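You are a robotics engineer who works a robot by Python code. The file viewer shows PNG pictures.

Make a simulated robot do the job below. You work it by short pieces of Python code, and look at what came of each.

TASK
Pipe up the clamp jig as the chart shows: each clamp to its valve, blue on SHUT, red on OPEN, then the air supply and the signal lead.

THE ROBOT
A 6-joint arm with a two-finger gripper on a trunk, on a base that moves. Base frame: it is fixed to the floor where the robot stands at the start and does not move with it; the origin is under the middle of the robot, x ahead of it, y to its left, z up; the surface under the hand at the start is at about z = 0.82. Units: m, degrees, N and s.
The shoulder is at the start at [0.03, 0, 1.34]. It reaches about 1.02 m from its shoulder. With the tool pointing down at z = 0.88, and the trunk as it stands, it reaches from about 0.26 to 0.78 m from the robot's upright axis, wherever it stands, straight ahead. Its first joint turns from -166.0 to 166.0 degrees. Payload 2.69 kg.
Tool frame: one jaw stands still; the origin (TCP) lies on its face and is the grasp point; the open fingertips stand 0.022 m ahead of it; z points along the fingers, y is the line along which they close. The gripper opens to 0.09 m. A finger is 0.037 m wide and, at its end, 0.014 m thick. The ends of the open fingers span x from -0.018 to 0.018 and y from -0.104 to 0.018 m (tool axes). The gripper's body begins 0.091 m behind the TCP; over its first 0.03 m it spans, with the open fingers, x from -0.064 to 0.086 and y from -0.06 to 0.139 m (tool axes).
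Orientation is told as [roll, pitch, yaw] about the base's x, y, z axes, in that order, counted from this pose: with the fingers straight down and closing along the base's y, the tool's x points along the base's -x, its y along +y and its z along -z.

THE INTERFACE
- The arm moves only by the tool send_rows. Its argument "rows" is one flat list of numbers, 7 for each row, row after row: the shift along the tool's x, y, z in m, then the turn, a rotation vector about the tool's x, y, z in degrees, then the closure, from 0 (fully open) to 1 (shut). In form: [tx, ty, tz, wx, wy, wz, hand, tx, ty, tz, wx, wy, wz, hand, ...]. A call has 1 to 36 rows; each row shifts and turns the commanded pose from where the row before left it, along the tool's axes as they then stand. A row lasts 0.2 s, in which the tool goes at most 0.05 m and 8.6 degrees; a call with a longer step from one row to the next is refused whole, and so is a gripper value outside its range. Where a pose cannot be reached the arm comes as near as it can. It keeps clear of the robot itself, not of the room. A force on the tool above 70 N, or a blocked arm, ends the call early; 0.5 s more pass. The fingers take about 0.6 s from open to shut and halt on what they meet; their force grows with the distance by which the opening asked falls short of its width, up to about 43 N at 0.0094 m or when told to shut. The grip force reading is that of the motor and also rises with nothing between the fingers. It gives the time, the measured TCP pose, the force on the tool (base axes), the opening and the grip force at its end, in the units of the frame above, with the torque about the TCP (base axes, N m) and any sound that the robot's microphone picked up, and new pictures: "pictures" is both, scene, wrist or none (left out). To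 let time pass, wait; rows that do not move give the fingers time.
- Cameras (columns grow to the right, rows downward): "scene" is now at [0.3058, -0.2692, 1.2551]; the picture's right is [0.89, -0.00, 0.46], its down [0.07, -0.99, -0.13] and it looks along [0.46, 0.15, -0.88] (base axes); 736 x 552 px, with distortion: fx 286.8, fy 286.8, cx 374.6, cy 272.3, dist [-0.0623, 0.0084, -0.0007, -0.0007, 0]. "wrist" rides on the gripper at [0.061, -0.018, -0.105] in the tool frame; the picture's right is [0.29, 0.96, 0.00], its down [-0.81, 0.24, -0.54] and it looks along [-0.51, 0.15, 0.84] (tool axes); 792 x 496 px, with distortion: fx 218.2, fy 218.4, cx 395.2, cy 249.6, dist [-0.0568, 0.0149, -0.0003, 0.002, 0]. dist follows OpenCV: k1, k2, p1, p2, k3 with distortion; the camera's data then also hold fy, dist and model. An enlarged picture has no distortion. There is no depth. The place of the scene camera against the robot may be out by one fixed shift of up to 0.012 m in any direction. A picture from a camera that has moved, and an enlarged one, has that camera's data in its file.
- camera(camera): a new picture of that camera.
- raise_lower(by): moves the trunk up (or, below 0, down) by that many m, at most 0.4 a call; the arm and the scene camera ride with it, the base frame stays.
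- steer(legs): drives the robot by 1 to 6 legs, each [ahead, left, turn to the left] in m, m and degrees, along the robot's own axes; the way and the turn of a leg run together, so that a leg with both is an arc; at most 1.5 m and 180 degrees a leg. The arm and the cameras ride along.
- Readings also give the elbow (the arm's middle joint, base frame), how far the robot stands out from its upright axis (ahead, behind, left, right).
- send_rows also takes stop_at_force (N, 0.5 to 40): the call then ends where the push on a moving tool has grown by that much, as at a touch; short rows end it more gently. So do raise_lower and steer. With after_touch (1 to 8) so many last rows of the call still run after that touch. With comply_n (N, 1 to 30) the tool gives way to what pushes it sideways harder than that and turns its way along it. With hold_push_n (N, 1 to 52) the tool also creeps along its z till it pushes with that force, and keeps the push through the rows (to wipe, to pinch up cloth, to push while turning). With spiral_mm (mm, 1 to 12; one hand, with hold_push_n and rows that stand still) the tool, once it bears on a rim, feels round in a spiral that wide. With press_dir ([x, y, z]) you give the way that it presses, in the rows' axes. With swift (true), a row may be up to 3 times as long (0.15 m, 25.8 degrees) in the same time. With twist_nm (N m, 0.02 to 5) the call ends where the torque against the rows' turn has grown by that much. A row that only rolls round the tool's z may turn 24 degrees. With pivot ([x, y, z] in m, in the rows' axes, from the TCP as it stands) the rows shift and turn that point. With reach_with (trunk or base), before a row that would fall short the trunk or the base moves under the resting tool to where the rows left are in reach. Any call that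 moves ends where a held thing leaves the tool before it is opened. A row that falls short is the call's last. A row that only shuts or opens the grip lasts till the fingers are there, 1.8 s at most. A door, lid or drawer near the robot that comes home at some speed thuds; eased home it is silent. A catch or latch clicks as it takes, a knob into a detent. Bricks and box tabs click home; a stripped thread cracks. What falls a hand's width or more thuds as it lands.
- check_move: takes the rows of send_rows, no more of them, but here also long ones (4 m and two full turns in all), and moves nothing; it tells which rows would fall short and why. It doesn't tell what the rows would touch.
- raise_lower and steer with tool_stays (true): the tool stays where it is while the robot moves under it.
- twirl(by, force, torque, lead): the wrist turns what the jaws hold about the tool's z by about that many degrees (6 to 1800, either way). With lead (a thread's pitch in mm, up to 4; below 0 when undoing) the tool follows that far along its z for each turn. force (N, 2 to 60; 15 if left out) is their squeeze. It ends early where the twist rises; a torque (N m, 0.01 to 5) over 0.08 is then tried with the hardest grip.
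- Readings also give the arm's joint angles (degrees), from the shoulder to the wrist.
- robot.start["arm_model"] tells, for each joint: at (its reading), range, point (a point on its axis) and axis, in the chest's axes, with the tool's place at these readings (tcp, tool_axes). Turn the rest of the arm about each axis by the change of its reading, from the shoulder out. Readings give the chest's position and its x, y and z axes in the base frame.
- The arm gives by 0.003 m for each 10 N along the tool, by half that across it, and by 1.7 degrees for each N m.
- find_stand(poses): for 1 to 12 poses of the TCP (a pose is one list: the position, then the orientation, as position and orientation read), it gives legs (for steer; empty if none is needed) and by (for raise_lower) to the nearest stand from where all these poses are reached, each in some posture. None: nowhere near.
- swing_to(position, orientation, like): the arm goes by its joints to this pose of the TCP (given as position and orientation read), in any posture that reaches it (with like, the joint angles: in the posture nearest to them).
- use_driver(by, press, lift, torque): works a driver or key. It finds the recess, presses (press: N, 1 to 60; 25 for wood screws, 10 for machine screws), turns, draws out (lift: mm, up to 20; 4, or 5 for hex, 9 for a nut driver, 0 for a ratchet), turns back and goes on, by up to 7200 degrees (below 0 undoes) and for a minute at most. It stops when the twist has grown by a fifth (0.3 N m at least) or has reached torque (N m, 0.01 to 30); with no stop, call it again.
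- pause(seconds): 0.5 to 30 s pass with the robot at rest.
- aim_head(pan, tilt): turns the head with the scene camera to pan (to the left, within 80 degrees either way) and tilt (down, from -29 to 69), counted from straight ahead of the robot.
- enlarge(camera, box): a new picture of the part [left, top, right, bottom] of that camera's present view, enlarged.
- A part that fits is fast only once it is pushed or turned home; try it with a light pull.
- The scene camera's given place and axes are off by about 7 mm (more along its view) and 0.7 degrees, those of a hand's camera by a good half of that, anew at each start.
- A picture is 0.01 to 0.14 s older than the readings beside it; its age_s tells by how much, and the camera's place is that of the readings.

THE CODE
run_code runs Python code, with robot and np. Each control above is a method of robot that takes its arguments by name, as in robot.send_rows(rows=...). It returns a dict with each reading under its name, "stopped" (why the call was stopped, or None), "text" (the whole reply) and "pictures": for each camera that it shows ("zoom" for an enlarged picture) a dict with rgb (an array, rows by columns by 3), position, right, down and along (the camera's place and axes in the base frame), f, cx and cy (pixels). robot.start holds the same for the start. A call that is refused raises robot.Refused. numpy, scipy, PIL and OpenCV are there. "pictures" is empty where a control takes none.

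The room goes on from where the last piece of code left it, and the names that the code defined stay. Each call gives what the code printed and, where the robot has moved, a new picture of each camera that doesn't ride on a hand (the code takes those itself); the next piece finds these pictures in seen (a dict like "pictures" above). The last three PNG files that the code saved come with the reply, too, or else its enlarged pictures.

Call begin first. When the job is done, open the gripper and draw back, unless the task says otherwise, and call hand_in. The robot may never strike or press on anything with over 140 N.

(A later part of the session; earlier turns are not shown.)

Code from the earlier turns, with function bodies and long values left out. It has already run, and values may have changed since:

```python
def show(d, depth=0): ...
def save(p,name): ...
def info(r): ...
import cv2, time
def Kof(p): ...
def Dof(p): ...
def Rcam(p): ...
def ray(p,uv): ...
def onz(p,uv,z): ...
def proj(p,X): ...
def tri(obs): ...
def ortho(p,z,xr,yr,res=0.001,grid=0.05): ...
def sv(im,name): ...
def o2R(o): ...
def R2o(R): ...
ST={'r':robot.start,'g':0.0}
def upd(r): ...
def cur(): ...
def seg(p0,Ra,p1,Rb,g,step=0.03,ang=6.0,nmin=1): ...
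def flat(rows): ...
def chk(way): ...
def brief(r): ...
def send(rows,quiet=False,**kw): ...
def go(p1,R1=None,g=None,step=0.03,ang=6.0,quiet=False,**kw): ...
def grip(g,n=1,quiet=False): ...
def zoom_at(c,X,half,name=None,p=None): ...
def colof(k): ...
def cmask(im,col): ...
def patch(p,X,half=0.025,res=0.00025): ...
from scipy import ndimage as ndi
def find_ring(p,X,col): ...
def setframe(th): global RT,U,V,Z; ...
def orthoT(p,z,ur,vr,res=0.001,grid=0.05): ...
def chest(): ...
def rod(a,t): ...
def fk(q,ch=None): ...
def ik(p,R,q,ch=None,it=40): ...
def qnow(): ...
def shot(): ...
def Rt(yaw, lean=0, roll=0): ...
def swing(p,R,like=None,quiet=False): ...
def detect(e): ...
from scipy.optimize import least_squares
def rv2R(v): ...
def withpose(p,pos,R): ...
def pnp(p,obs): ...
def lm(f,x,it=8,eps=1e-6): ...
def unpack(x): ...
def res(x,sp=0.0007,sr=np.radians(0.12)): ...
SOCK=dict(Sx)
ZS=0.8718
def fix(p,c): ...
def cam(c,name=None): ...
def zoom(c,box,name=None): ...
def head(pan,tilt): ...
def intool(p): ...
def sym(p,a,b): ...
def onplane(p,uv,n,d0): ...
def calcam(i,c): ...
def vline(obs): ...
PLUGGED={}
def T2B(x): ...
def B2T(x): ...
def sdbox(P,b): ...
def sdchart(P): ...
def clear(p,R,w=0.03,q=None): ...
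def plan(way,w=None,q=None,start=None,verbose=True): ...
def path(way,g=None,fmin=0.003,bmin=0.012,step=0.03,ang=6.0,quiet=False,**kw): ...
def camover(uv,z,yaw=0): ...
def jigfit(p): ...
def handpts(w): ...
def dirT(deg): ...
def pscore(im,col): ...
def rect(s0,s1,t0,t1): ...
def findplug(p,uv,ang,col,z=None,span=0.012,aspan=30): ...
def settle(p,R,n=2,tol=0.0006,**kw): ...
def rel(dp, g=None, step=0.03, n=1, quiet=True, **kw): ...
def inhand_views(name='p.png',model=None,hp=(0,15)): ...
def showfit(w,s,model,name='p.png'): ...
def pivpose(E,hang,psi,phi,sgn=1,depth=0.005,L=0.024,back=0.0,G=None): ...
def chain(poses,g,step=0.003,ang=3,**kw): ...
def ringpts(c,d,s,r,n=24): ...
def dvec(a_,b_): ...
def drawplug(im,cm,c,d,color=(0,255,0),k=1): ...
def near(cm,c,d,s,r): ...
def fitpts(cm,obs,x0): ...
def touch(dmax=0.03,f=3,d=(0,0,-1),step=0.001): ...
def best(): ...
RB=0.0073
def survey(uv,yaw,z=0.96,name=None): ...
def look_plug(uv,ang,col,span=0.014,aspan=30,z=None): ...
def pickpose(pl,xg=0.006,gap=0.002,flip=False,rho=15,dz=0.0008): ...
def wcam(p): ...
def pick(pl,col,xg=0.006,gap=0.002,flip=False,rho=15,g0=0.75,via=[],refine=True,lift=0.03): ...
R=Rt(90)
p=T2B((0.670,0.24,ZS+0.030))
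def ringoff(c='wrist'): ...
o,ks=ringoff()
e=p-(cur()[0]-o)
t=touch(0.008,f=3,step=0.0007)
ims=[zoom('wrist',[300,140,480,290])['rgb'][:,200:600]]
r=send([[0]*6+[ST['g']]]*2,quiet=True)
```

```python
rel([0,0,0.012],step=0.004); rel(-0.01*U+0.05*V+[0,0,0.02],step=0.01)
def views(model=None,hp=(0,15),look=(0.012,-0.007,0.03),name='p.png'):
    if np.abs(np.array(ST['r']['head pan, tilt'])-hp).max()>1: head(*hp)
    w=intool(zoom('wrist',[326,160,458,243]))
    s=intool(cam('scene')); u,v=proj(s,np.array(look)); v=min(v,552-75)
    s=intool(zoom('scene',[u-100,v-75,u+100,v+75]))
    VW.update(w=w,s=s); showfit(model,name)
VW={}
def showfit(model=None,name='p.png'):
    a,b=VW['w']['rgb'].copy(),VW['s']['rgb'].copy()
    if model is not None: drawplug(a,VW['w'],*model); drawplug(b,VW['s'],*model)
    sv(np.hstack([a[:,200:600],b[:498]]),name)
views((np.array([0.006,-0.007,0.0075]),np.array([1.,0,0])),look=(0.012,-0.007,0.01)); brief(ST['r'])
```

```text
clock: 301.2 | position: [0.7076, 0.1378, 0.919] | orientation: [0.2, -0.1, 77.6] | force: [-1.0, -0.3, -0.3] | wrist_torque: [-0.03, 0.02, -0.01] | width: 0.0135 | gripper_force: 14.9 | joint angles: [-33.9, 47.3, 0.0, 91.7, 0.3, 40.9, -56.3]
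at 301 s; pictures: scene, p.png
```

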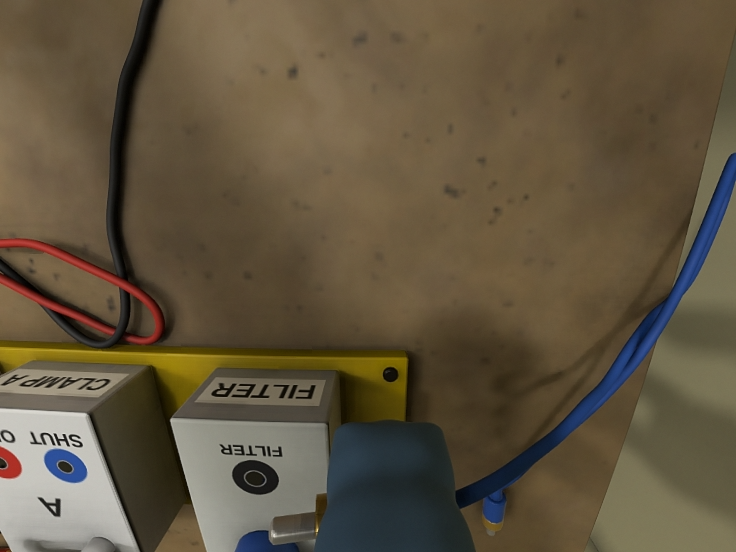

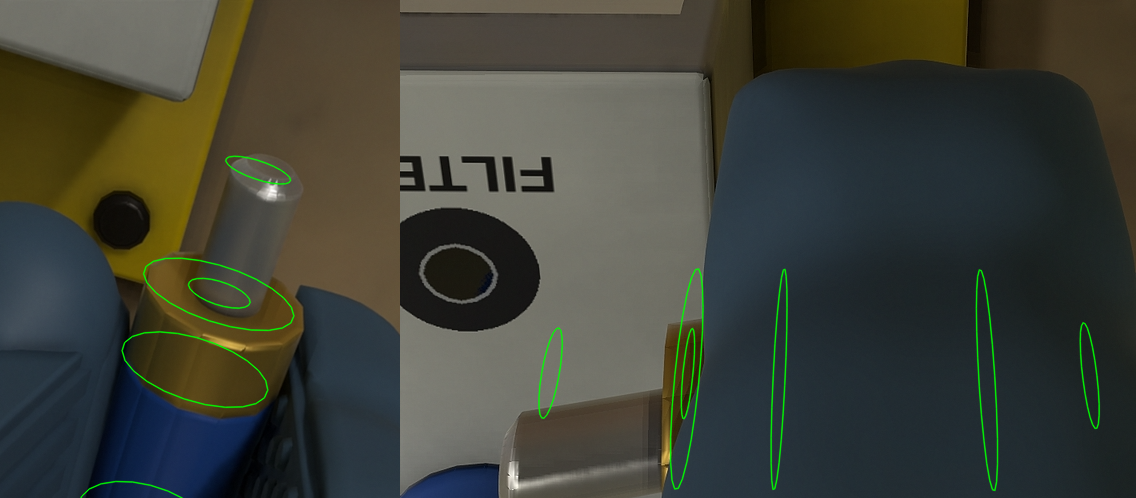

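```python
G=np.array([0.008,-0.0065,0.006]); E=(0.690,0.265)
def pv(psi,phi,back=0.0): return pivpose(E,-90,psi,phi,1,float(np.interp(psi,[0,45],[0.0025,0.005])),0.0225,back,G)
p,R=pv(68,35,0.005)
path([(p+[0,0,0.03],R)],step=0.01,ang=4); print(settle(p+[0,0,0.03],R,n=1,tol=0.0015))
CMD=[p+[0,0,0.03],R]
way=[(p,R)]+[pv(s,35) for s in (68,60,50,40)]
plan(way+[pv(s,35) for s in (30,20,10,0)]+[pv(0,f) for f in (25,15,5)])
chain(way,ST['g'],stop_at_force=12)
ims=[zoom('wrist',[326,160,458,243])['rgb'][:,200:600]]
if not ST['r']['stopped']:
    chain([pv(s,35) for s in (30,20)],ST['g'],stop_at_force=12)
    ims.append(zoom('wrist',[326,160,458,243])['rgb'][:,200:600])
sv(np.hstack(ims),'p.png')
```

```text
plan: fingers {'knob': 0.022, 'FILb': 0.029} body {'knob': 0.055, 'barA': 0.059} lim 47 q5 32 jump 11 err 0.0000 [ -21   49    0  100   65   36 -125]
clock: 303.4 | position: [0.7325, 0.1394, 0.9132] | orientation: [-0.3, -35.2, 77.5] | force: [-0.5, -0.5, -0.6] | wrist_torque: [-0.04, 0.02, -0.01] | width: 0.0135 | gripper_force: 13.8 | joint angles: [-21.6, 48.4, 0.0, 100.2, 66.2, 35.7, -125.4] | joints allow a turn about the tool's z of: [290.0, -40.0]
[0.0007 0.0004 0.0002]
plan: fingers {'knob': -0.003, 'FILb': 0.003} body {'knob': 0.035, 'barA': 0.039} lim 43 q5 31 jump 12 err 0.0000 [-30  50   0  91   7  37 -66]
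clock: 308.2 | position: [0.7296, 0.131, 0.8935] | orientation: [0.3, -35.6, 77.1] | force: [1.7, 9.6, 0.1] | wrist_torque: [0.24, -0.03, 0.05] | width: 0.0141 | gripper_force: 15.5 | joint angles: [-20.4, 50.4, 0.0, 100.3, 68.1, 36.2, -128.8] | joints allow a turn about the tool's z of: [300.0, -40.0]
clock: 309.6 | position: [0.7278, 0.1216, 0.9003] | orientation: [0.4, -35.6, 77.1] | force: [-0.6, 6.8, -0.8] | wrist_torque: [0.18, -0.02, 0.02] | width: 0.0141 | gripper_force: 15.0 | joint angles: [-19.6, 49.5, 0.0, 101.0, 67.4, 36.5, -128.6] | joints allow a turn about the tool's z of: [300.0, -40.0]
at 310 s; pictures: scene, p.png
```

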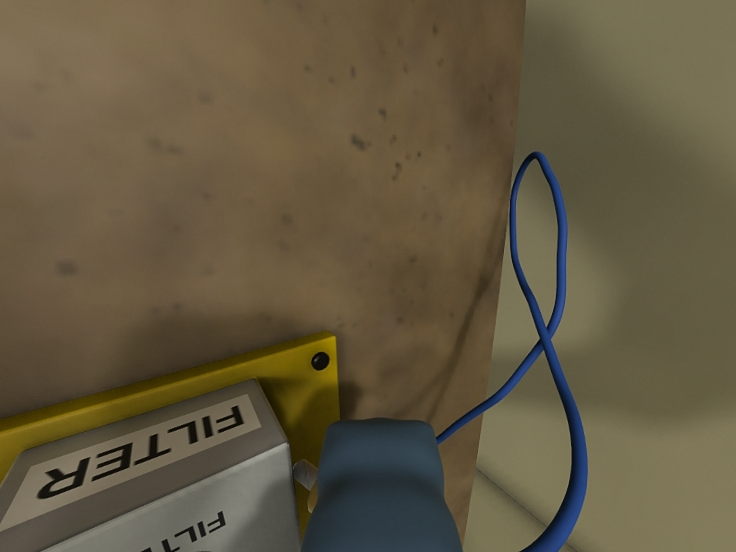

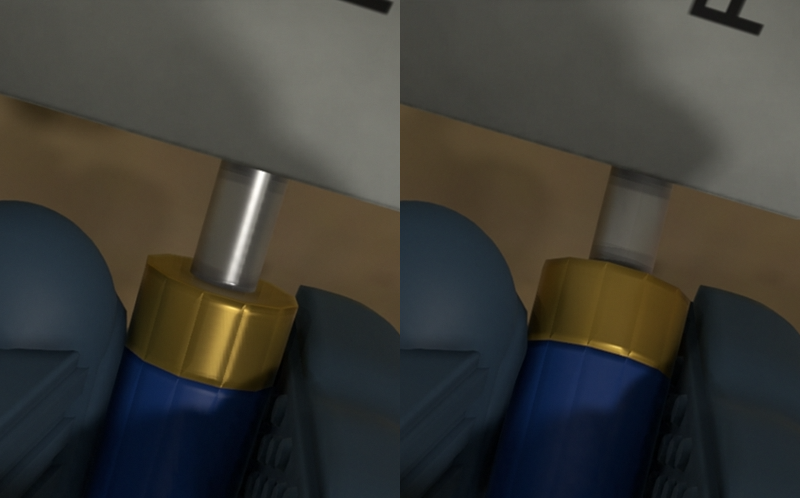

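```python
way=[pv(20,35,0.004)]; E=(0.683,0.265); way+=[pv(20,35,0.004),pv(20,35),pv(10,35),pv(0,35),pv(0,25)]
plan(way+[pv(0,15),pv(0,5)])
chain(way,ST['g'],stop_at_force=14)
ims=[zoom('wrist',[326,160,458,243])['rgb'][:,200:600]]
cam('scene','s1.png')
if not ST['r']['stopped']:
    chain([pv(0,15),pv(0,5),pv(-3,5)],ST['g'],stop_at_force=14)
    ims.append(zoom('wrist',[326,160,458,243])['rgb'][:,200:600])
sv(np.hstack(ims),'p.png')
```

```text
plan: fingers {'knob': 0.004, 'FILb': 0.004} body {'barA': 0.044, 'knob': 0.05} lim 42 q5 31 jump 12 err 0.0000 [-30  49   0  92   8  36 -66]
clock: 313.6 | position: [0.7186, 0.1187, 0.9011] | orientation: [0.5, -25.3, 76.8] | force: [-0.2, 7.1, -0.9] | wrist_torque: [0.18, 0.04, 0.04] | width: 0.0137 | gripper_force: 14.7 | joint angles: [-22.9, 47.4, 0.0, 100.5, 49.4, 31.3, -109.3] | joints allow a turn about the tool's z of: [280.0, -60.0]
clock: 316.3 | position: [0.7193, 0.1188, 0.8993] | orientation: [0.3, -5.4, 77.0] | force: [0.6, 6.7, 0.5] | wrist_torque: [0.18, -0.03, 0.05] | width: 0.0137 | gripper_force: 14.9 | joint angles: [-29.9, 48.6, 0.0, 93.1, 8.4, 35.9, -66.4] | joints allow a turn about the tool's z of: [230.0, -100.0]
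at 316 s; pictures: scene, s1.png, p.png
```

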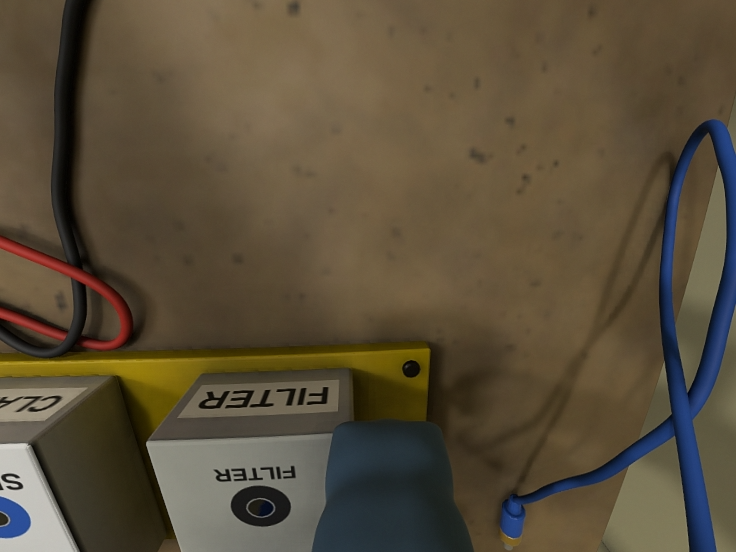

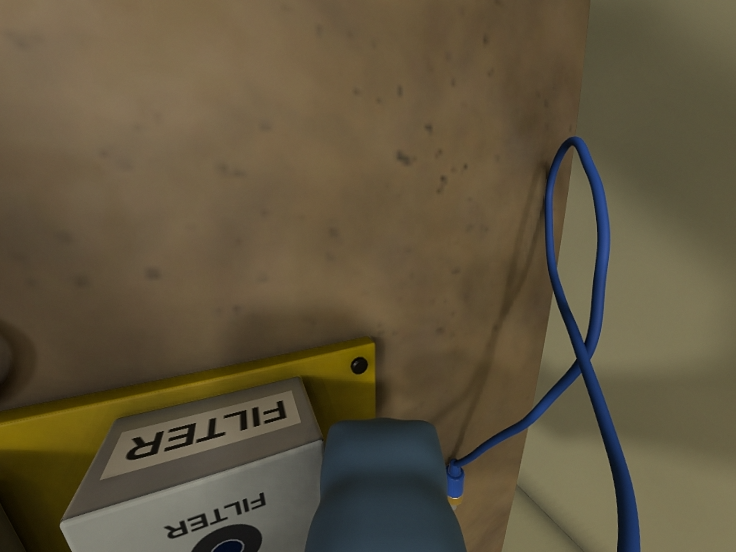

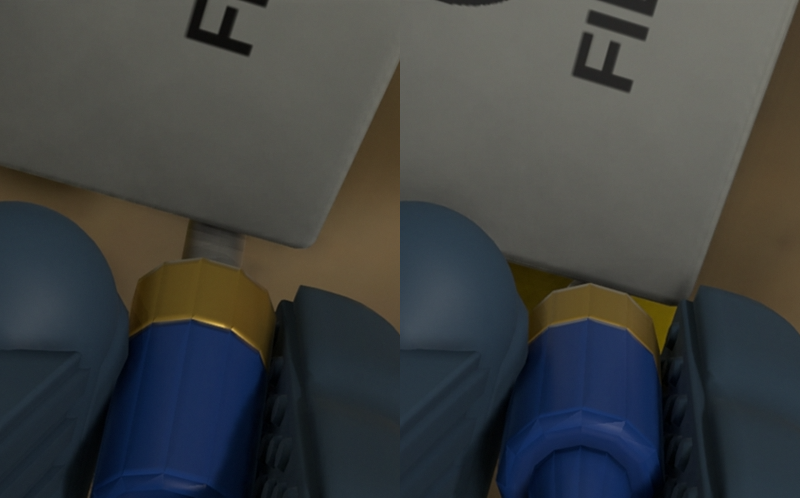

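```python
rel(0.005*V,step=0.002); rel([0,0,0.03],step=0.006)
grip(1.0,2)
m=(np.array([0.008,-0.0065,0.006]),dvec(np.radians(10),0))
views(m,hp=(25,25),look=(0.01,-0.007,0.02))
print(VW['s']['position'])
```

```text
clock: 319.7 | position: [0.721, 0.123, 0.9299] | orientation: [0.1, -4.9, 77.1] | force: [0.3, 0.0, 0.0] | mean force: [-0.07, -0.37, -0.35] | wrist_torque: [0.0, -0.01, 0.02] | width: 0.013 | gripper_force: 42.6 | joint angles: [-30.6, 45.9, 0.0, 92.8, 6.8, 38.8, -64.2] | joints allow a turn about the tool's z of: [230.0, -100.0]
[ 0.0509  0.063  -0.0651]
at 321 s; pictures: scene, p.png
```

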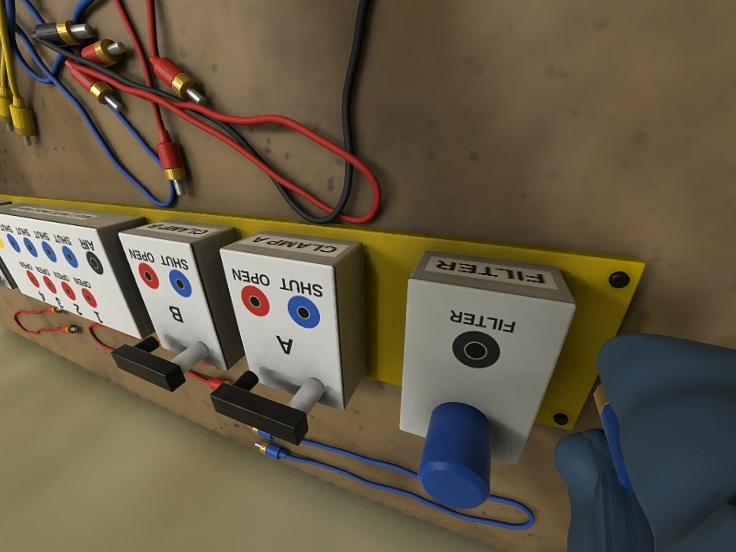

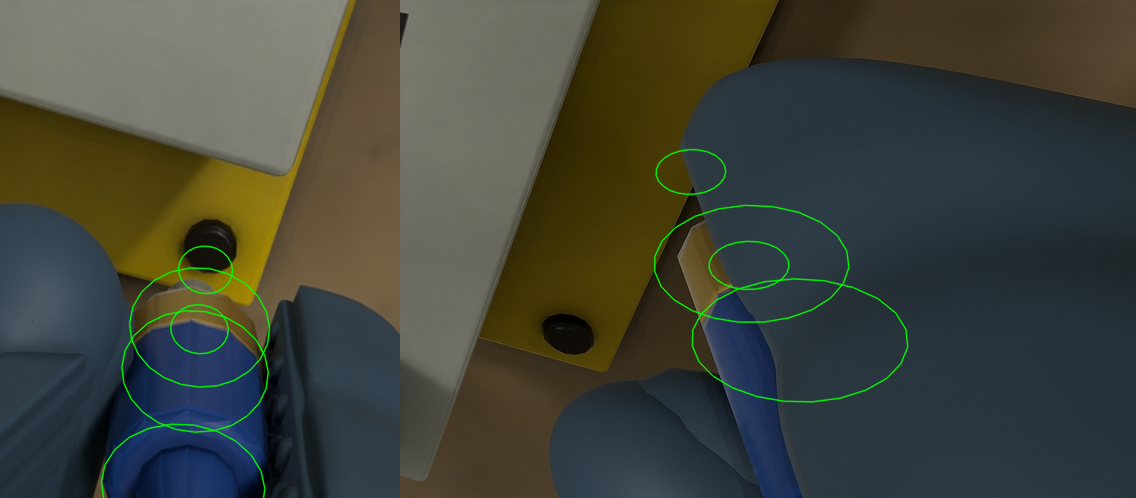

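```python
from scipy.optimize import minimize
def fit_axial(w,x0=(0.006,-0.0065,0.007,8,0),rx=0.006,rz=0.007,ra=16,rb=RB,verbose=True):
    im=w['rgb'].astype(np.float32); im=np.log(im+20)
    Gs={}
    for sg in(3.0,1.2):
        b=cv2.GaussianBlur(im,(0,0),sg); Gs[sg]=(cv2.Sobel(b,cv2.CV_32F,1,0)/8*sg,cv2.Sobel(b,cv2.CV_32F,0,1)/8*sg)
    o=np.array(w['position']);Rc=Rcam(w);K=Kof(w);H,W=im.shape[:2]
    th=np.radians(np.arange(-55,56,10))
    def pj(P):
        c=(P-o)@Rc; return np.stack([K[0,0]*c[...,0]/c[...,2]+K[0,2],K[1,1]*c[...,1]/c[...,2]+K[1,2]],-1)
    def score(X,sg):
        X=np.atleast_2d(X);c=X[:,:3];a=np.radians(X[:,3]);b=np.radians(X[:,4]);d=np.stack([np.sin(a)*np.cos(b),np.sin(b),np.cos(a)*np.cos(b)],1)
        v=o-c;n=v-d*(v*d).sum(1)[:,None];n/=np.linalg.norm(n,axis=1)[:,None];m=np.cross(d,n)
        P=[];T=[];Wt=[]
        for s,r,wt in((.013,rb,1),(.005,rb,1.5),(-.012,rb,.7)):
            for t in th: P.append(c+s*d+r*(np.cos(t)*n+np.sin(t)*m));T.append(-np.sin(t)*n+np.cos(t)*m);Wt.append(wt)
        for s in np.arange(-.011,.0121,.002):
            for sd in(1,-1): P.append(c+s*d+sd*rb*m);T.append(d);Wt.append(.6)
        P=np.stack(P,1);T=np.stack(T,1);u=pj(P);t=pj(P+1e-4*T)-u;t/=np.linalg.norm(t,axis=-1,keepdims=True)
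        uu=u.astype(np.float32);gx=cv2.remap(Gs[sg][0],uu[...,0],uu[...,1],cv2.INTER_LINEAR);gy=cv2.remap(Gs[sg][1],uu[...,0],uu[...,1],cv2.INTER_LINEAR)
        g=np.linalg.norm(gx*t[...,1:]-gy*t[...,:1],axis=-1)
        return (np.tanh(g/0.12)*Wt).sum(1)/np.sum(Wt)
    g=np.array(np.meshgrid(x0[0]+np.arange(-rx,rx+1e-6,.0004),[x0[1]],x0[2]+np.arange(-rz,rz+1e-6,.001),x0[3]+np.arange(-ra,ra+.1,2),[x0[4]],indexing='ij')).reshape(5,-1).T
    sc=np.concatenate([score(g[i:i+20000],3.0) for i in range(0,len(g),20000)]); best=None; S_=np.array([.0003,.0003,.001,1.5,1.5])
    for i in np.argsort(-sc)[[0,3,8,20]]:
        x=g[i]
        for sg in(3.0,1.2):
            s=minimize(lambda y:-score(x+y*S_,sg)[0],np.zeros(5),method='Nelder-Mead',options=dict(initial_simplex=np.vstack([np.zeros(5),np.eye(5)]),xatol=.03,fatol=1e-4,maxfev=300)); x=x+s.x*S_
        if best is None or s.fun<best[0]: best=(s.fun,x)
    x=best[1];d=dvec(*np.radians(x[3:]))
    if verbose: print('in hand: middle',np.round(x[:3]*1e3,1),'a %.1f b %.1f'%tuple(x[3:]),'tip',np.round((x[:3]+.025*d)*1e3,1),'score %.2f'%-best[0])
    return x[:3],d
t=time.time()
VW['w']=intool(zoom('wrist',[326,185,458,268]))
m=fit_axial(VW['w']); print(time.time()-t); showfit(m)
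```

```text
in hand: middle [ 6.5 -6.5  6.6] a 4.4 b 0.4 tip [ 8.4 -6.4 31.5] score 0.79
4.596300840377808
at 321 s; pictures: p.png
```

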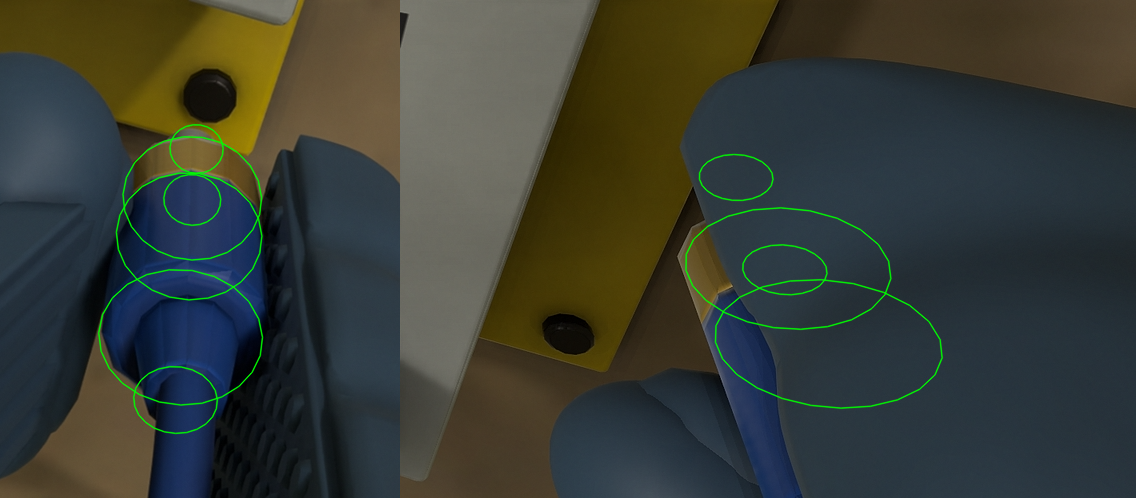

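```python
def ring_part(p,X,col,R0_=0.011):
    res_=0.0002; im,t=patch(p,X,0.02,res_); m=cv2.GaussianBlur(cmask(im,col).astype(np.float32),(0,0),1.0); f=im.astype(np.float32)
    grey=((f.max(2)-f.min(2))<0.2*f.max(2)+4)
    lum=f.mean(2); c=np.zeros(2)
    if col=='k':
        bg=cv2.dilate(cv2.GaussianBlur(lum,(0,0),2),np.ones((41,41))); m=cv2.GaussianBlur(((lum<0.62*bg)&grey).astype(np.float32),(0,0),1.0)
    for it in range(3):
        P=[]; rr=np.arange(0.0065,0.016,0.0001) if it==0 else np.arange(0.0085,0.0135,0.0001)
        for a in np.radians(np.arange(0,360,5)):
            e=np.array([np.cos(a),np.sin(a)]); ij=((c+rr[:,None]*e)-t[0])/res_
            v=ndi.map_coordinates(m,ij.T,order=1); k=np.nonzero((v[:-1]>=.5)&(v[1:]<.5))[0]
            for i in k:
                o=np.round((c+(rr[i]+0.0008)*e-t[0])/res_).astype(int); n=np.round((c+(rr[i]-0.0008)*e-t[0])/res_).astype(int)
                if o.min()>=0 and o.max()<len(t) and grey[o[0],o[1]] and lum[o[0],o[1]]>lum[n[0],n[1]] and m[n[0],n[1]]>.9: P.append(c+rr[i]*e); break
        if len(P)<14: return None
        P=np.array(P)
        s=least_squares(lambda x:np.r_[(np.linalg.norm(P-x[:2],axis=1)-x[2])/0.00012,(x[2]-R0_)/0.0001],np.r_[c,R0_],loss='cauchy',x_scale=0.001); c=s.x[:2]
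    ok=np.abs(s.fun[:-1])<2.5
    if ok.sum()<14: return None
    return np.r_[c,0],s.x[2],int(ok.sum())
def rcorr(d):
    ax=np.cross(d,[0,0,1.]); n=np.linalg.norm(ax); return np.eye(3) if n<1e-9 else rv2R(ax/n*np.arcsin(n))
def inspose(k,m,yaw,h):
    c,d=m; R=Rt(yaw)@rcorr(d); return SOCK[k]+[0,0,h]-R@(c+0.025*d),R
def tiperr(k,m,name=None):
    w=wcam(zoom('wrist',[326,170,458,253])); t,R=cur(); c,d=m; tip=t+R@(c+0.025*d)
    f=ring_part(w,SOCK[k],colof(k))
    if name:
        im=w['rgb'].copy(); drawplug(im,w,t+R@c,R@d)
        if f: cv2.polylines(im,[np.round(proj(w,ringpts(SOCK[k]+f[0],Z*1.0+[1e-9,0,0],0,f[1]))*8).astype(np.int32)],False,(255,255,0),1,cv2.LINE_AA,3)
        sv(im[:,200:600],name)
    if f is None: print('ring not found'); return None
    e=SOCK[k]+f[0]-tip; print('to socket (u,v,z) mm',np.round(e@RT*1e3,1),'ring r %.1f n %d'%(f[1]*1e3,f[2]),'tilt %.1f'%np.degrees(np.arccos(-(R@d)[2]))); return e
head(0,0)
p,R=inspose('AS',m,60,0.012)
plan([inspose('AS',m,60,-0.006)],start=(p,R),w=0.02)
path([(cur()[0]+[0,0,0.025],cur()[1]),(p+[0,0,0.04],R),(p,R)],step=0.012,ang=4)
e=tiperr('AS',m,'p.png')
```

```text
plan: fingers {'barA': -0.001, 'Ab': 0.003} body {'barA': 0.076, 'knob': 0.09} lim 46 q5 30 jump 17 err 0.0001 [-18  45   0 101   6  30 -47]
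plan: fingers {'barA': 0.011, 'Ab': 0.021} body {'barA': 0.094, 'knob': 0.107} lim 46 q5 32 jump 2 err 0.0000 [-18  44   0 101   5  32 -47]
clock: 326.5 | position: [0.7163, -0.017, 0.9145] | orientation: [-0.1, -4.6, 47.5] | force: [-0.8, 0.2, -1.1] | wrist_torque: [-0.01, 0.02, 0.0] | width: 0.013 | gripper_force: 42.5 | joint angles: [-17.9, 43.4, 0.0, 101.3, 5.5, 31.7, -46.6] | joints allow a turn about the tool's z of: [220.0, -120.0]
to socket (u,v,z) mm [  0.2   0.7 -10.6] ring r 11.1 n 41 tilt 0.3
at 327 s; pictures: scene, p.png
```

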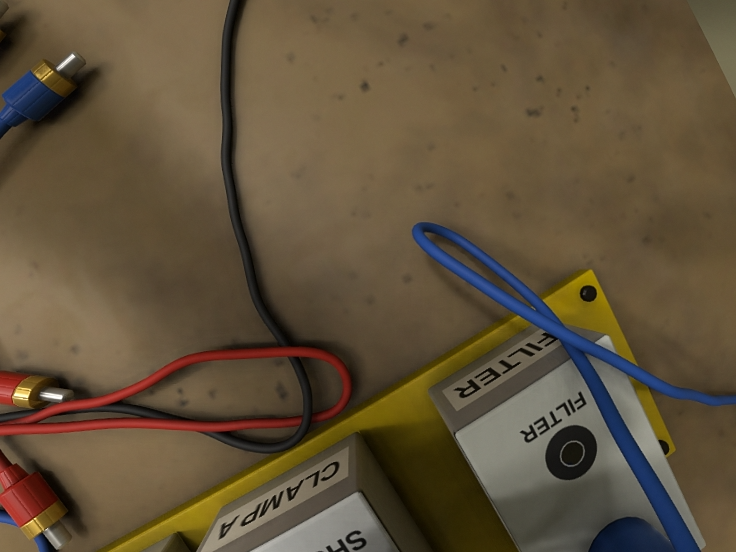

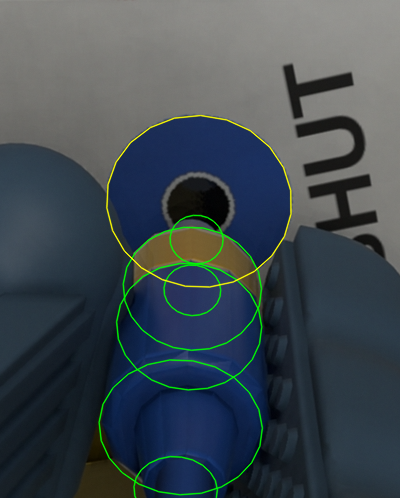

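```python
for y in (0,20,40,90): plan([inspose('AS',m,y,-0.008)],start=inspose('AS',m,y,0.0),w=0.02)
p,R=inspose('AS',m,10,0.008)
path([inspose('AS',m,35,0.012),(p,R)],step=0.01,ang=4,quiet=True)
m=fit_axial(intool(zoom('wrist',[326,185,458,268])),(*m[0],4,0),rx=.002,rz=.003,ra=6)
e=tiperr('AS',m); rel([e[0],e[1],e[2]+0.003]); e=tiperr('AS',m)
if np.hypot(*e[:2])>0.0005: rel([e[0],e[1],0]); e=tiperr('AS',m)
def depth(m):
    t,R=cur(); return ZS-(t+R@(m[0]+0.025*m[1]))[2]
for i in range(6):
    r=rel([0,0,-0.002],step=0.0007,stop_at_force=8); st=r['stopped']; r=send([[0]*6+[ST['g']]]*2,quiet=True)
    print('depth %.1f'%(depth(m)*1e3),r['mean force'],r['width'],st)
    if r['mean force'][2]>6: break
zoom('wrist',[326,170,458,253],'z1.png');
```

```text
plan: fingers {'Ab': 0.001, 'barA': 0.021} body {'knob': 0.038, 'FILb': 0.067} lim 47 q5 30 jump 69 err 0.0000 [-19  46   0 100  -3  30  22]
plan: fingers {'Ab': 0.001, 'barA': 0.01} body {'knob': 0.067, 'FILb': 0.067} lim 46 q5 29 jump 46 err 0.0000 [-19  46   0 101   0  29  -1]
plan: fingers {'Ab': 0.001, 'barA': 0.002} body {'barA': 0.075, 'FILb': 0.077} lim 46 q5 29 jump 23 err 0.0000 [-18  46   0 101   3  29 -24]
plan: fingers {'barA': 0.001, 'Ab': 0.001} body {'barA': 0.073, 'barB': 0.077} lim 46 q5 32 jump 33 err 0.0000 [-17  46   0 101   8  32 -79]
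in hand: middle [ 7.9 -6.7  3.7] a 2.1 b -0.2 tip [ 8.8 -6.8 28.7] score 0.83
to socket (u,v,z) mm [  0.8   0.1 -11.2] ring r 11.1 n 38 tilt 2.7
to socket (u,v,z) mm [ 0.8  0.5 -3.8] ring r 11.0 n 28 tilt 2.7
to socket (u,v,z) mm [-0.7 -0.4 -1.8] ring r 11.0 n 30 tilt 2.7
depth -1.6 [-0.83, 0.63, 1.1] 0.013 None
depth 0.3 [-3.24, 1.02, 1.81] 0.013 None
depth 0.3 [-4.01, 1.67, 4.32] 0.013 None
depth 3.5 [-4.42, 1.79, 4.97] 0.013 None
depth 5.5 [-4.25, 1.5, 6.33] 0.013 None
at 343 s; pictures: scene, z1.png
```

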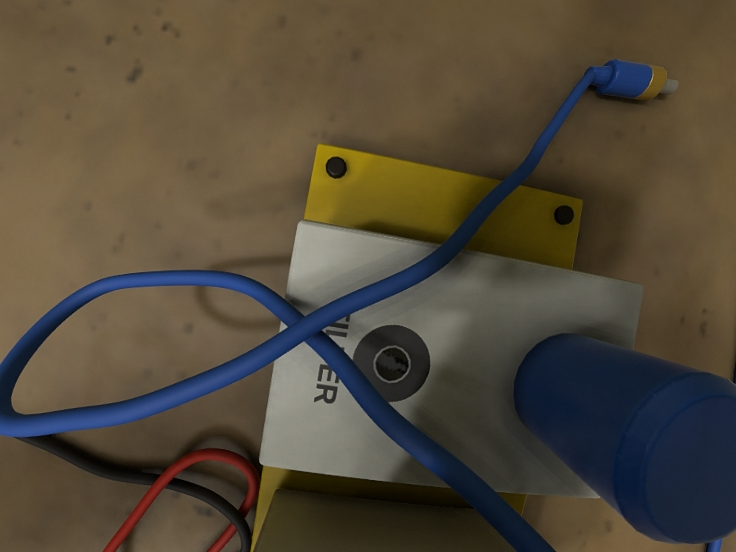

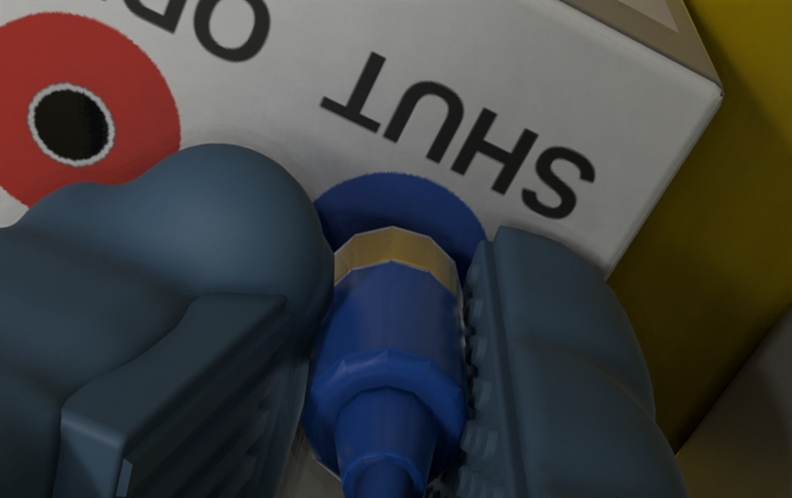

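```python
def meanf(n=3):
    r=send([[0]*6+[ST['g']]]*n,quiet=True); return np.array(r['mean force'])
def relax(n=3,tol=1.2):
    for i in range(n):
        f=meanf()
        if np.hypot(*f[:2])<tol: break
        rel([f[0]*0.00022,f[1]*0.00022,0])
    return f
print(relax(), 'TCP over box %.4f'%(cur()[0][2]-ZS))
rel([0,0,-0.001],step=0.0005,stop_at_force=6); print(meanf(),'TCP over box %.4f'%(cur()[0][2]-ZS))
rel([0,0,0.002]); print(meanf(),'TCP over box %.4f'%(cur()[0][2]-ZS))
grip(0.81,2); a=zoom('wrist',[326,185,458,268])
_,R=cur(); rel(R[:,1]*0.0007+[0,0,0.005],n=2); b=intool(zoom('wrist',[326,185,458,268])); print(meanf(),'TCP over box %.4f'%(cur()[0][2]-ZS))
m2=fit_axial(b,(0.007,-0.007,0.010,4,0),rx=.005,rz=.005,ra=14); im=b['rgb'].copy(); drawplug(im,b,*m2)
sv(np.hstack([a['rgb'][:,200:600],im[:,200:600]]),'p.png')
```

```text
[-2.08  0.88  6.78] TCP over box 0.0232
[-2.2   1.    7.61] TCP over box 0.0231
[-1.17  0.78  3.06] TCP over box 0.0231
clock: 349.3 | position: [0.724, -0.0187, 0.8951] | orientation: [-0.8, -4.2, -2.9] | force: [0.5, 1.6, 0.1] | mean force: [-0.36, 1.13, 1.98] | wrist_torque: [0.02, -0.03, 0.05] | width: 0.0171 | gripper_force: 0.6 | joint angles: [-19.4, 45.9, 0.0, 100.1, -3.0, 29.8, 12.4] | joints allow a turn about the tool's z of: [160.0, -180.0]
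[-0.46 -0.22 -0.7 ] TCP over box 0.0278
in hand: middle [ 5.8 -7.8  7.6] a 8.8 b 1.6 tip [ 9.6 -7.1 32.3] score 0.87
at 351 s; pictures: scene, p.png
```

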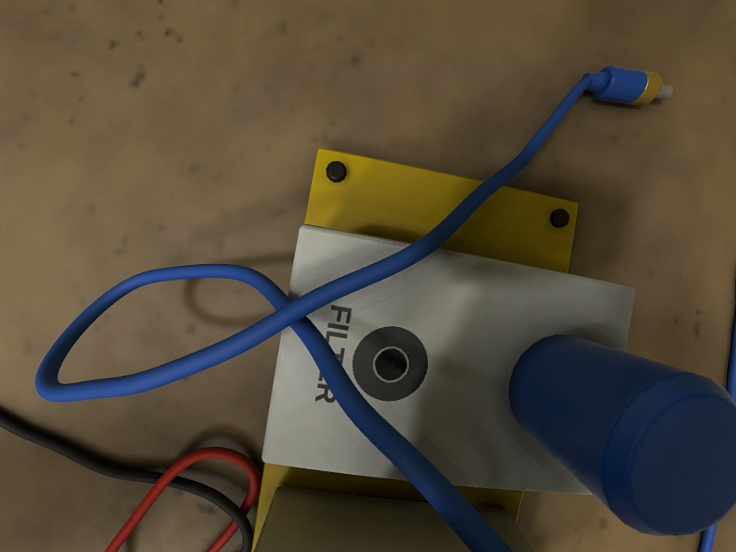

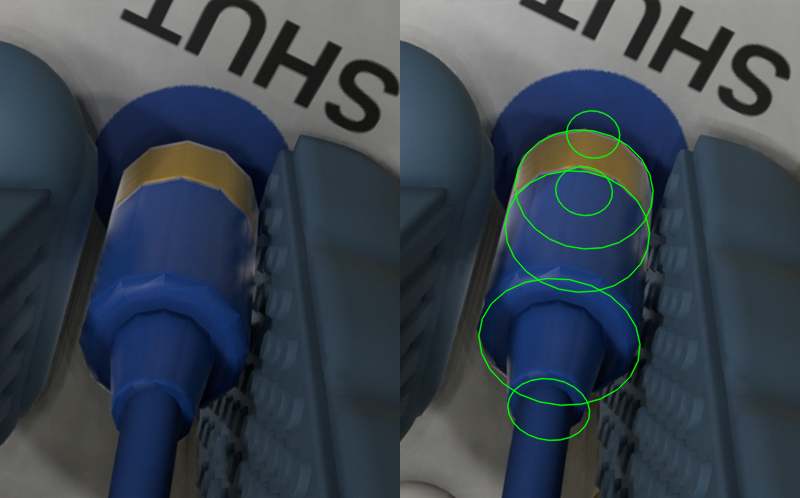

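```python
_,R=cur(); rel(-R[:,1]*0.0007+[0,0,0.0025],n=2)
grip(0.89,2); grip(1.0,2)
print(relax())
for i in range(10):
    r=rel([0,0,-0.0015],step=0.0005,stop_at_force=12); st=r['stopped']; snd=[l for l in r['text'].split('\n') if 'sound' in l or 'hear' in l]
    r=send([[0]*6+[ST['g']]]*2,quiet=True); snd+=[l for l in r['text'].split('\n') if 'sound' in l or 'hear' in l]
    print('TCP over box %.1f'%((cur()[0][2]-ZS)*1e3),r['mean force'],r['width'],st,snd)
    if r['mean force'][2]>22 or snd: break
zoom('wrist',[326,185,458,268],'z1.png');
```

```text
clock: 352.6 | position: [0.7225, -0.0178, 0.9017] | orientation: [-0.8, -4.2, -2.9] | force: [-1.0, 0.3, 0.4] | mean force: [-0.8, 0.43, -0.37] | wrist_torque: [0.01, -0.01, 0.0] | width: 0.0136 | gripper_force: 15.1 | joint angles: [-19.5, 45.2, 0.0, 100.2, -2.9, 30.5, 12.3] | joints allow a turn about the tool's z of: [160.0, -180.0]
clock: 353.4 | position: [0.7224, -0.0178, 0.9017] | orientation: [-0.8, -4.3, -2.9] | force: [-0.8, 1.6, -0.3] | mean force: [-0.75, 1.28, 0.0] | wrist_torque: [0.04, 0.0, -0.01] | width: 0.0133 | gripper_force: 42.9 | joint angles: [-19.4, 45.1, 0.0, 100.3, -2.8, 30.2, 12.3] | joints allow a turn about the tool's z of: [160.0, -180.0]
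[-0.52 -2.47  0.19]
TCP over box 29.9 [-0.87, -2.39, 0.27] 0.0133 None []
TCP over box 29.9 [-0.43, -2.35, 4.53] 0.0133 None []
TCP over box 29.4 [-2.78, 0.09, 8.95] 0.0133 None []
TCP over box 29.4 [-5.59, 0.23, 9.15] 0.0133 None []
TCP over box 28.5 [-4.08, -1.59, 11.68] 0.0133 None []
TCP over box 28.1 [-6.26, -2.12, 13.43] 0.0133 None []
TCP over box 26.7 [-4.77, -1.79, 11.53] 0.0133 None []
TCP over box 24.7 [-4.88, -2.1, 12.34] 0.0133 None ['heard: snap']
at 369 s; pictures: scene, z1.png
```

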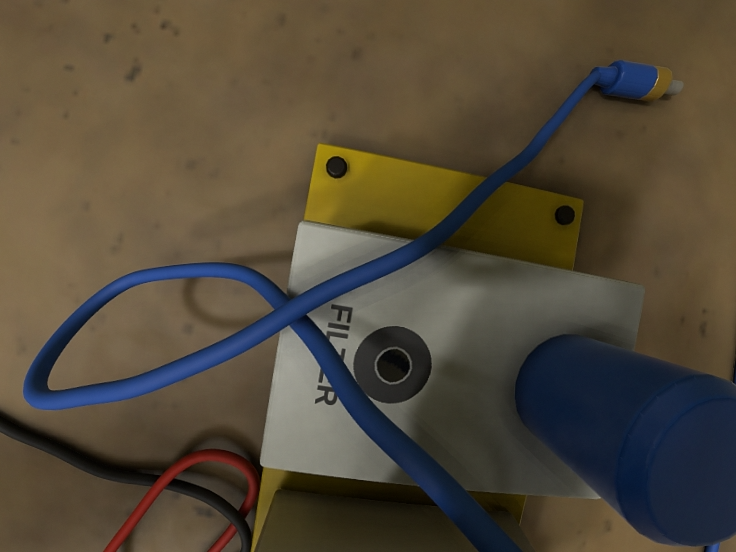

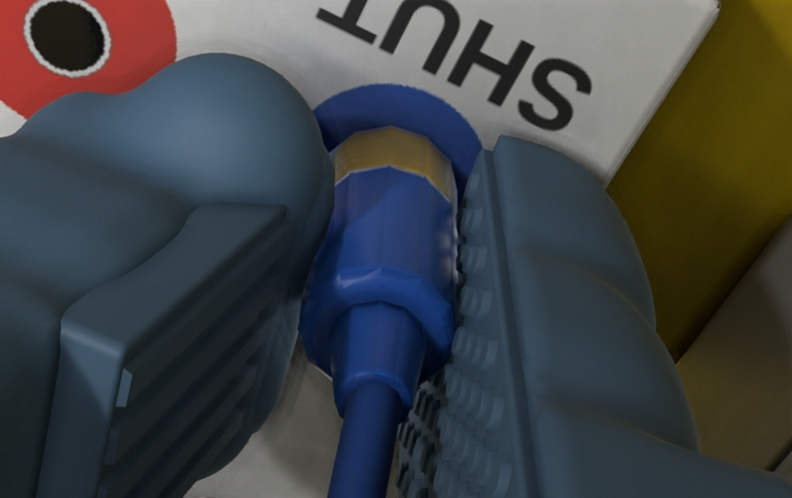

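```python
def heard(r): return [l for l in r['text'].split('\n') if l.startswith('heard')]
def zb(): return round((cur()[0][2]-ZS)*1e3,1)
print(relax(),zb())
for i in range(3):
    r=rel([0,0,-0.0015],step=0.0005); f=meanf(2); print(zb(),f,heard(r))
    if f[2]>18: break
b=intool(zoom('wrist',[326,185,458,268])); m2=fit_axial(b,(0.007,-0.007,0.011,4,0),rx=.004,rz=.005,ra=10)
print('fit depth',depth(m2))
for i in range(10):
    r=rel([0,0,0.0015],step=0.0005); f=meanf(2); print(zb(),f,heard(r))
    if f[2]<-2.5: break
rel([0,0,-0.0012])
grip(0.78,2); _,R=cur(); rel(R[:,1]*0.002,n=1); rel([0,0,0.06],step=0.01)
PLUGGED['AS']=1
cam('wrist','w1.png');
```

```text
[-2.09 -0.02 13.5 ] 24.7
24.7 [-2.27  0.17 15.83] []
24.6 [-3.74  0.28 20.69] []
in hand: middle [ 6.2 -6.8  7.9] a 8.4 b -1.7 tip [ 9.8 -7.6 32.6] score 0.77
fit depth 0.008536142067407493
24.6 [-3.14  0.34 17.87] []
24.6 [-2.3   0.16 13.83] []
24.6 [-1.61 -0.03 11.04] []
24.6 [-0.74  0.09  6.62] []
24.7 [ 1.11 -0.09  2.95] []
24.7 [ 3.59 -0.36  0.18] []
24.7 [4.32 0.12 0.61] []
24.7 [ 5.42 -0.08 -0.84] []
26.2 [ 5.55 -0.25 -3.41] []
clock: 393.2 | position: [0.7236, -0.019, 0.8977] | orientation: [-0.5, -4.8, -2.7] | force: [-0.8, 1.3, -0.3] | mean force: [-0.39, 1.31, -0.11] | wrist_torque: [0.03, 0.01, 0.0] | width: 0.0202 | gripper_force: 0.0 | joint angles: [-19.4, 45.4, 0.0, 100.8, -2.9, 29.0, 12.3] | joints allow a turn about the tool's z of: [160.0, -180.0]
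at 396 s; pictures: scene, w1.png
```

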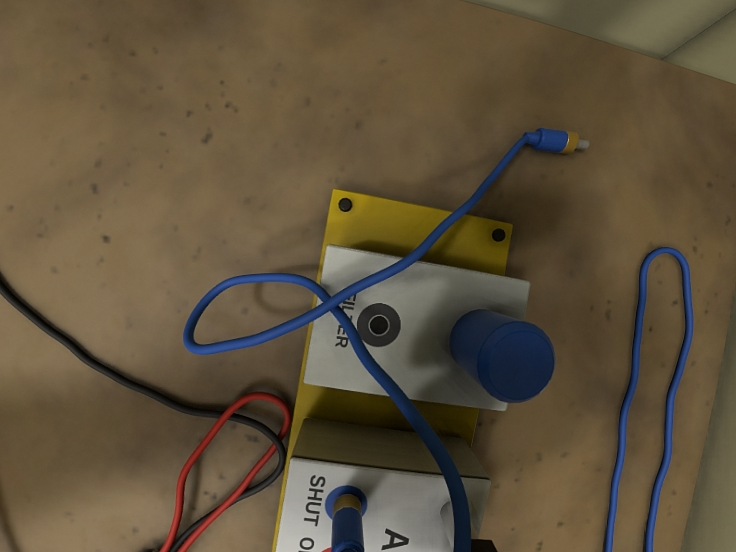

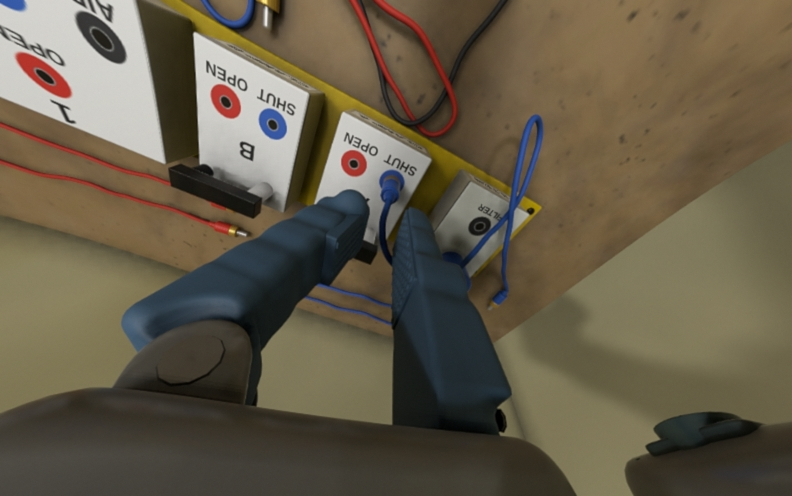

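```python
rel([0,0,0.04],step=0.01)
R=Rt(-90); p=T2B((0.47,0.133,0.93))
path([(T2B((0.60,0.10,1.03)),Rt(-30)),(T2B((0.47,0.133,1.0)),R),(p,R)],quiet=True)
head(0,-29)
def seatview(k,name=None,half=40):
    S=cam('scene'); z=zoom_at('scene',SOCK[k]+[0,0,0.015],half,None,S); im=z['rgb'].copy()
    drawplug(im,z,SOCK[k]+[0,0,0.013],np.array([1e-6,0,-1.]))
    if name: sv(np.hstack([z['rgb'][:,150:590],im[:,150:590]]),name)
    return z
z=seatview('AS','p.png',50)
```

```text
at 408 s; pictures: scene, p.png
```

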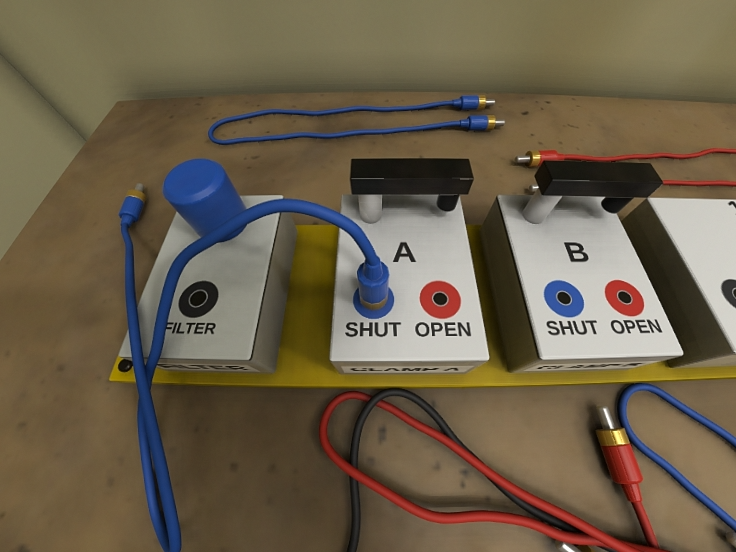

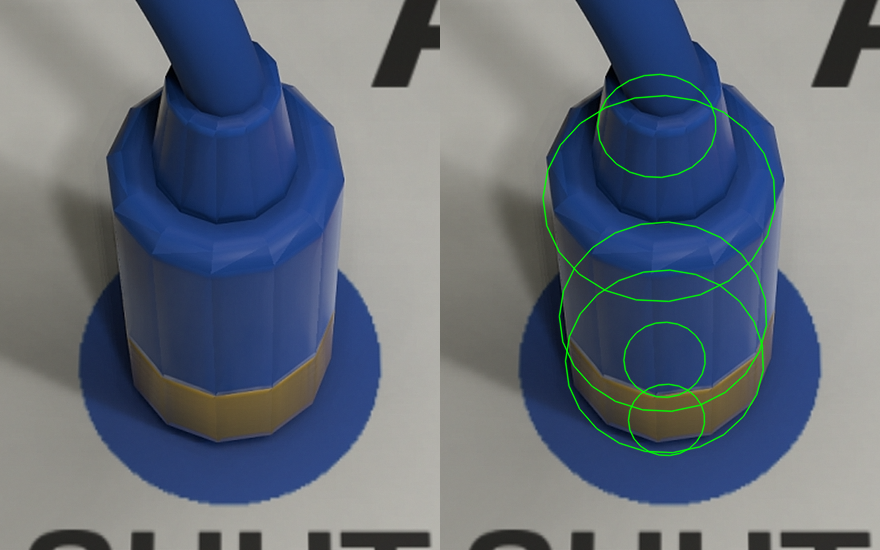

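```python
way=[(T2B((0.41,0.17,0.93)),Rt(-90)),(T2B((0.39,0.19,0.872)),Rt(-90))]
print(chk(way)); path(way)
z=seatview('AS','p.png',30); print(B2T(z['position']))
```

```text
every row is in reach
plan: fingers {'table': 0.03, 'Ab': 0.205} body {'table': 0.106, 'plugAS': 0.107} lim 5 q5 4 jump 3 err 0.0000 [-46  34   0 141   1   4 134]
clock: 409.2 | position: [0.4228, 0.1001, 0.8715] | orientation: [0.2, 0.0, -102.9] | force: [0.1, -0.4, 0.5] | wrist_torque: [0.01, -0.01, 0.01] | width: 0.0202 | gripper_force: 0.1 | joint angles: [-46.0, 34.4, 0.0, 141.3, -0.8, 4.1, 137.3] | joints allow a turn about the tool's z of: [40.0, -320.0]
[0.5643 0.1889 0.9555]
at 409 s; pictures: scene, p.png
```

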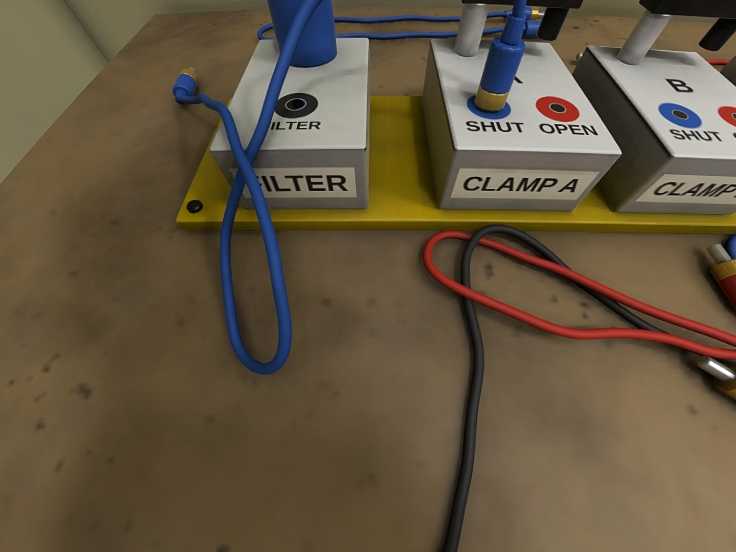

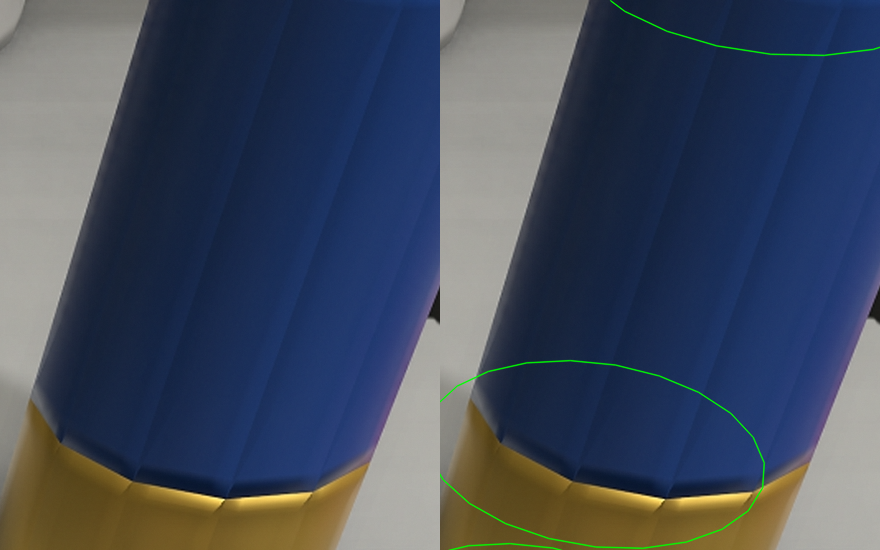

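```python
z=zoom('scene',[440,25,560,135]); im=z['rgb'].copy(); drawplug(im,z,SOCK['AS']+[0,0,0.013],np.array([1e-6,0,-1.]))
cv2.polylines(im,[np.round(proj(z,ringpts(SOCK['AS'],Z*1.0+[1e-9,0,0],0,.011))*8).astype(np.int32)],False,(255,255,0),1,cv2.LINE_AA,3)
sv(np.hstack([z['rgb'][:,150:590],im[:,150:590]]),'p.png')
```

```text
at 409 s; pictures: p.png
```

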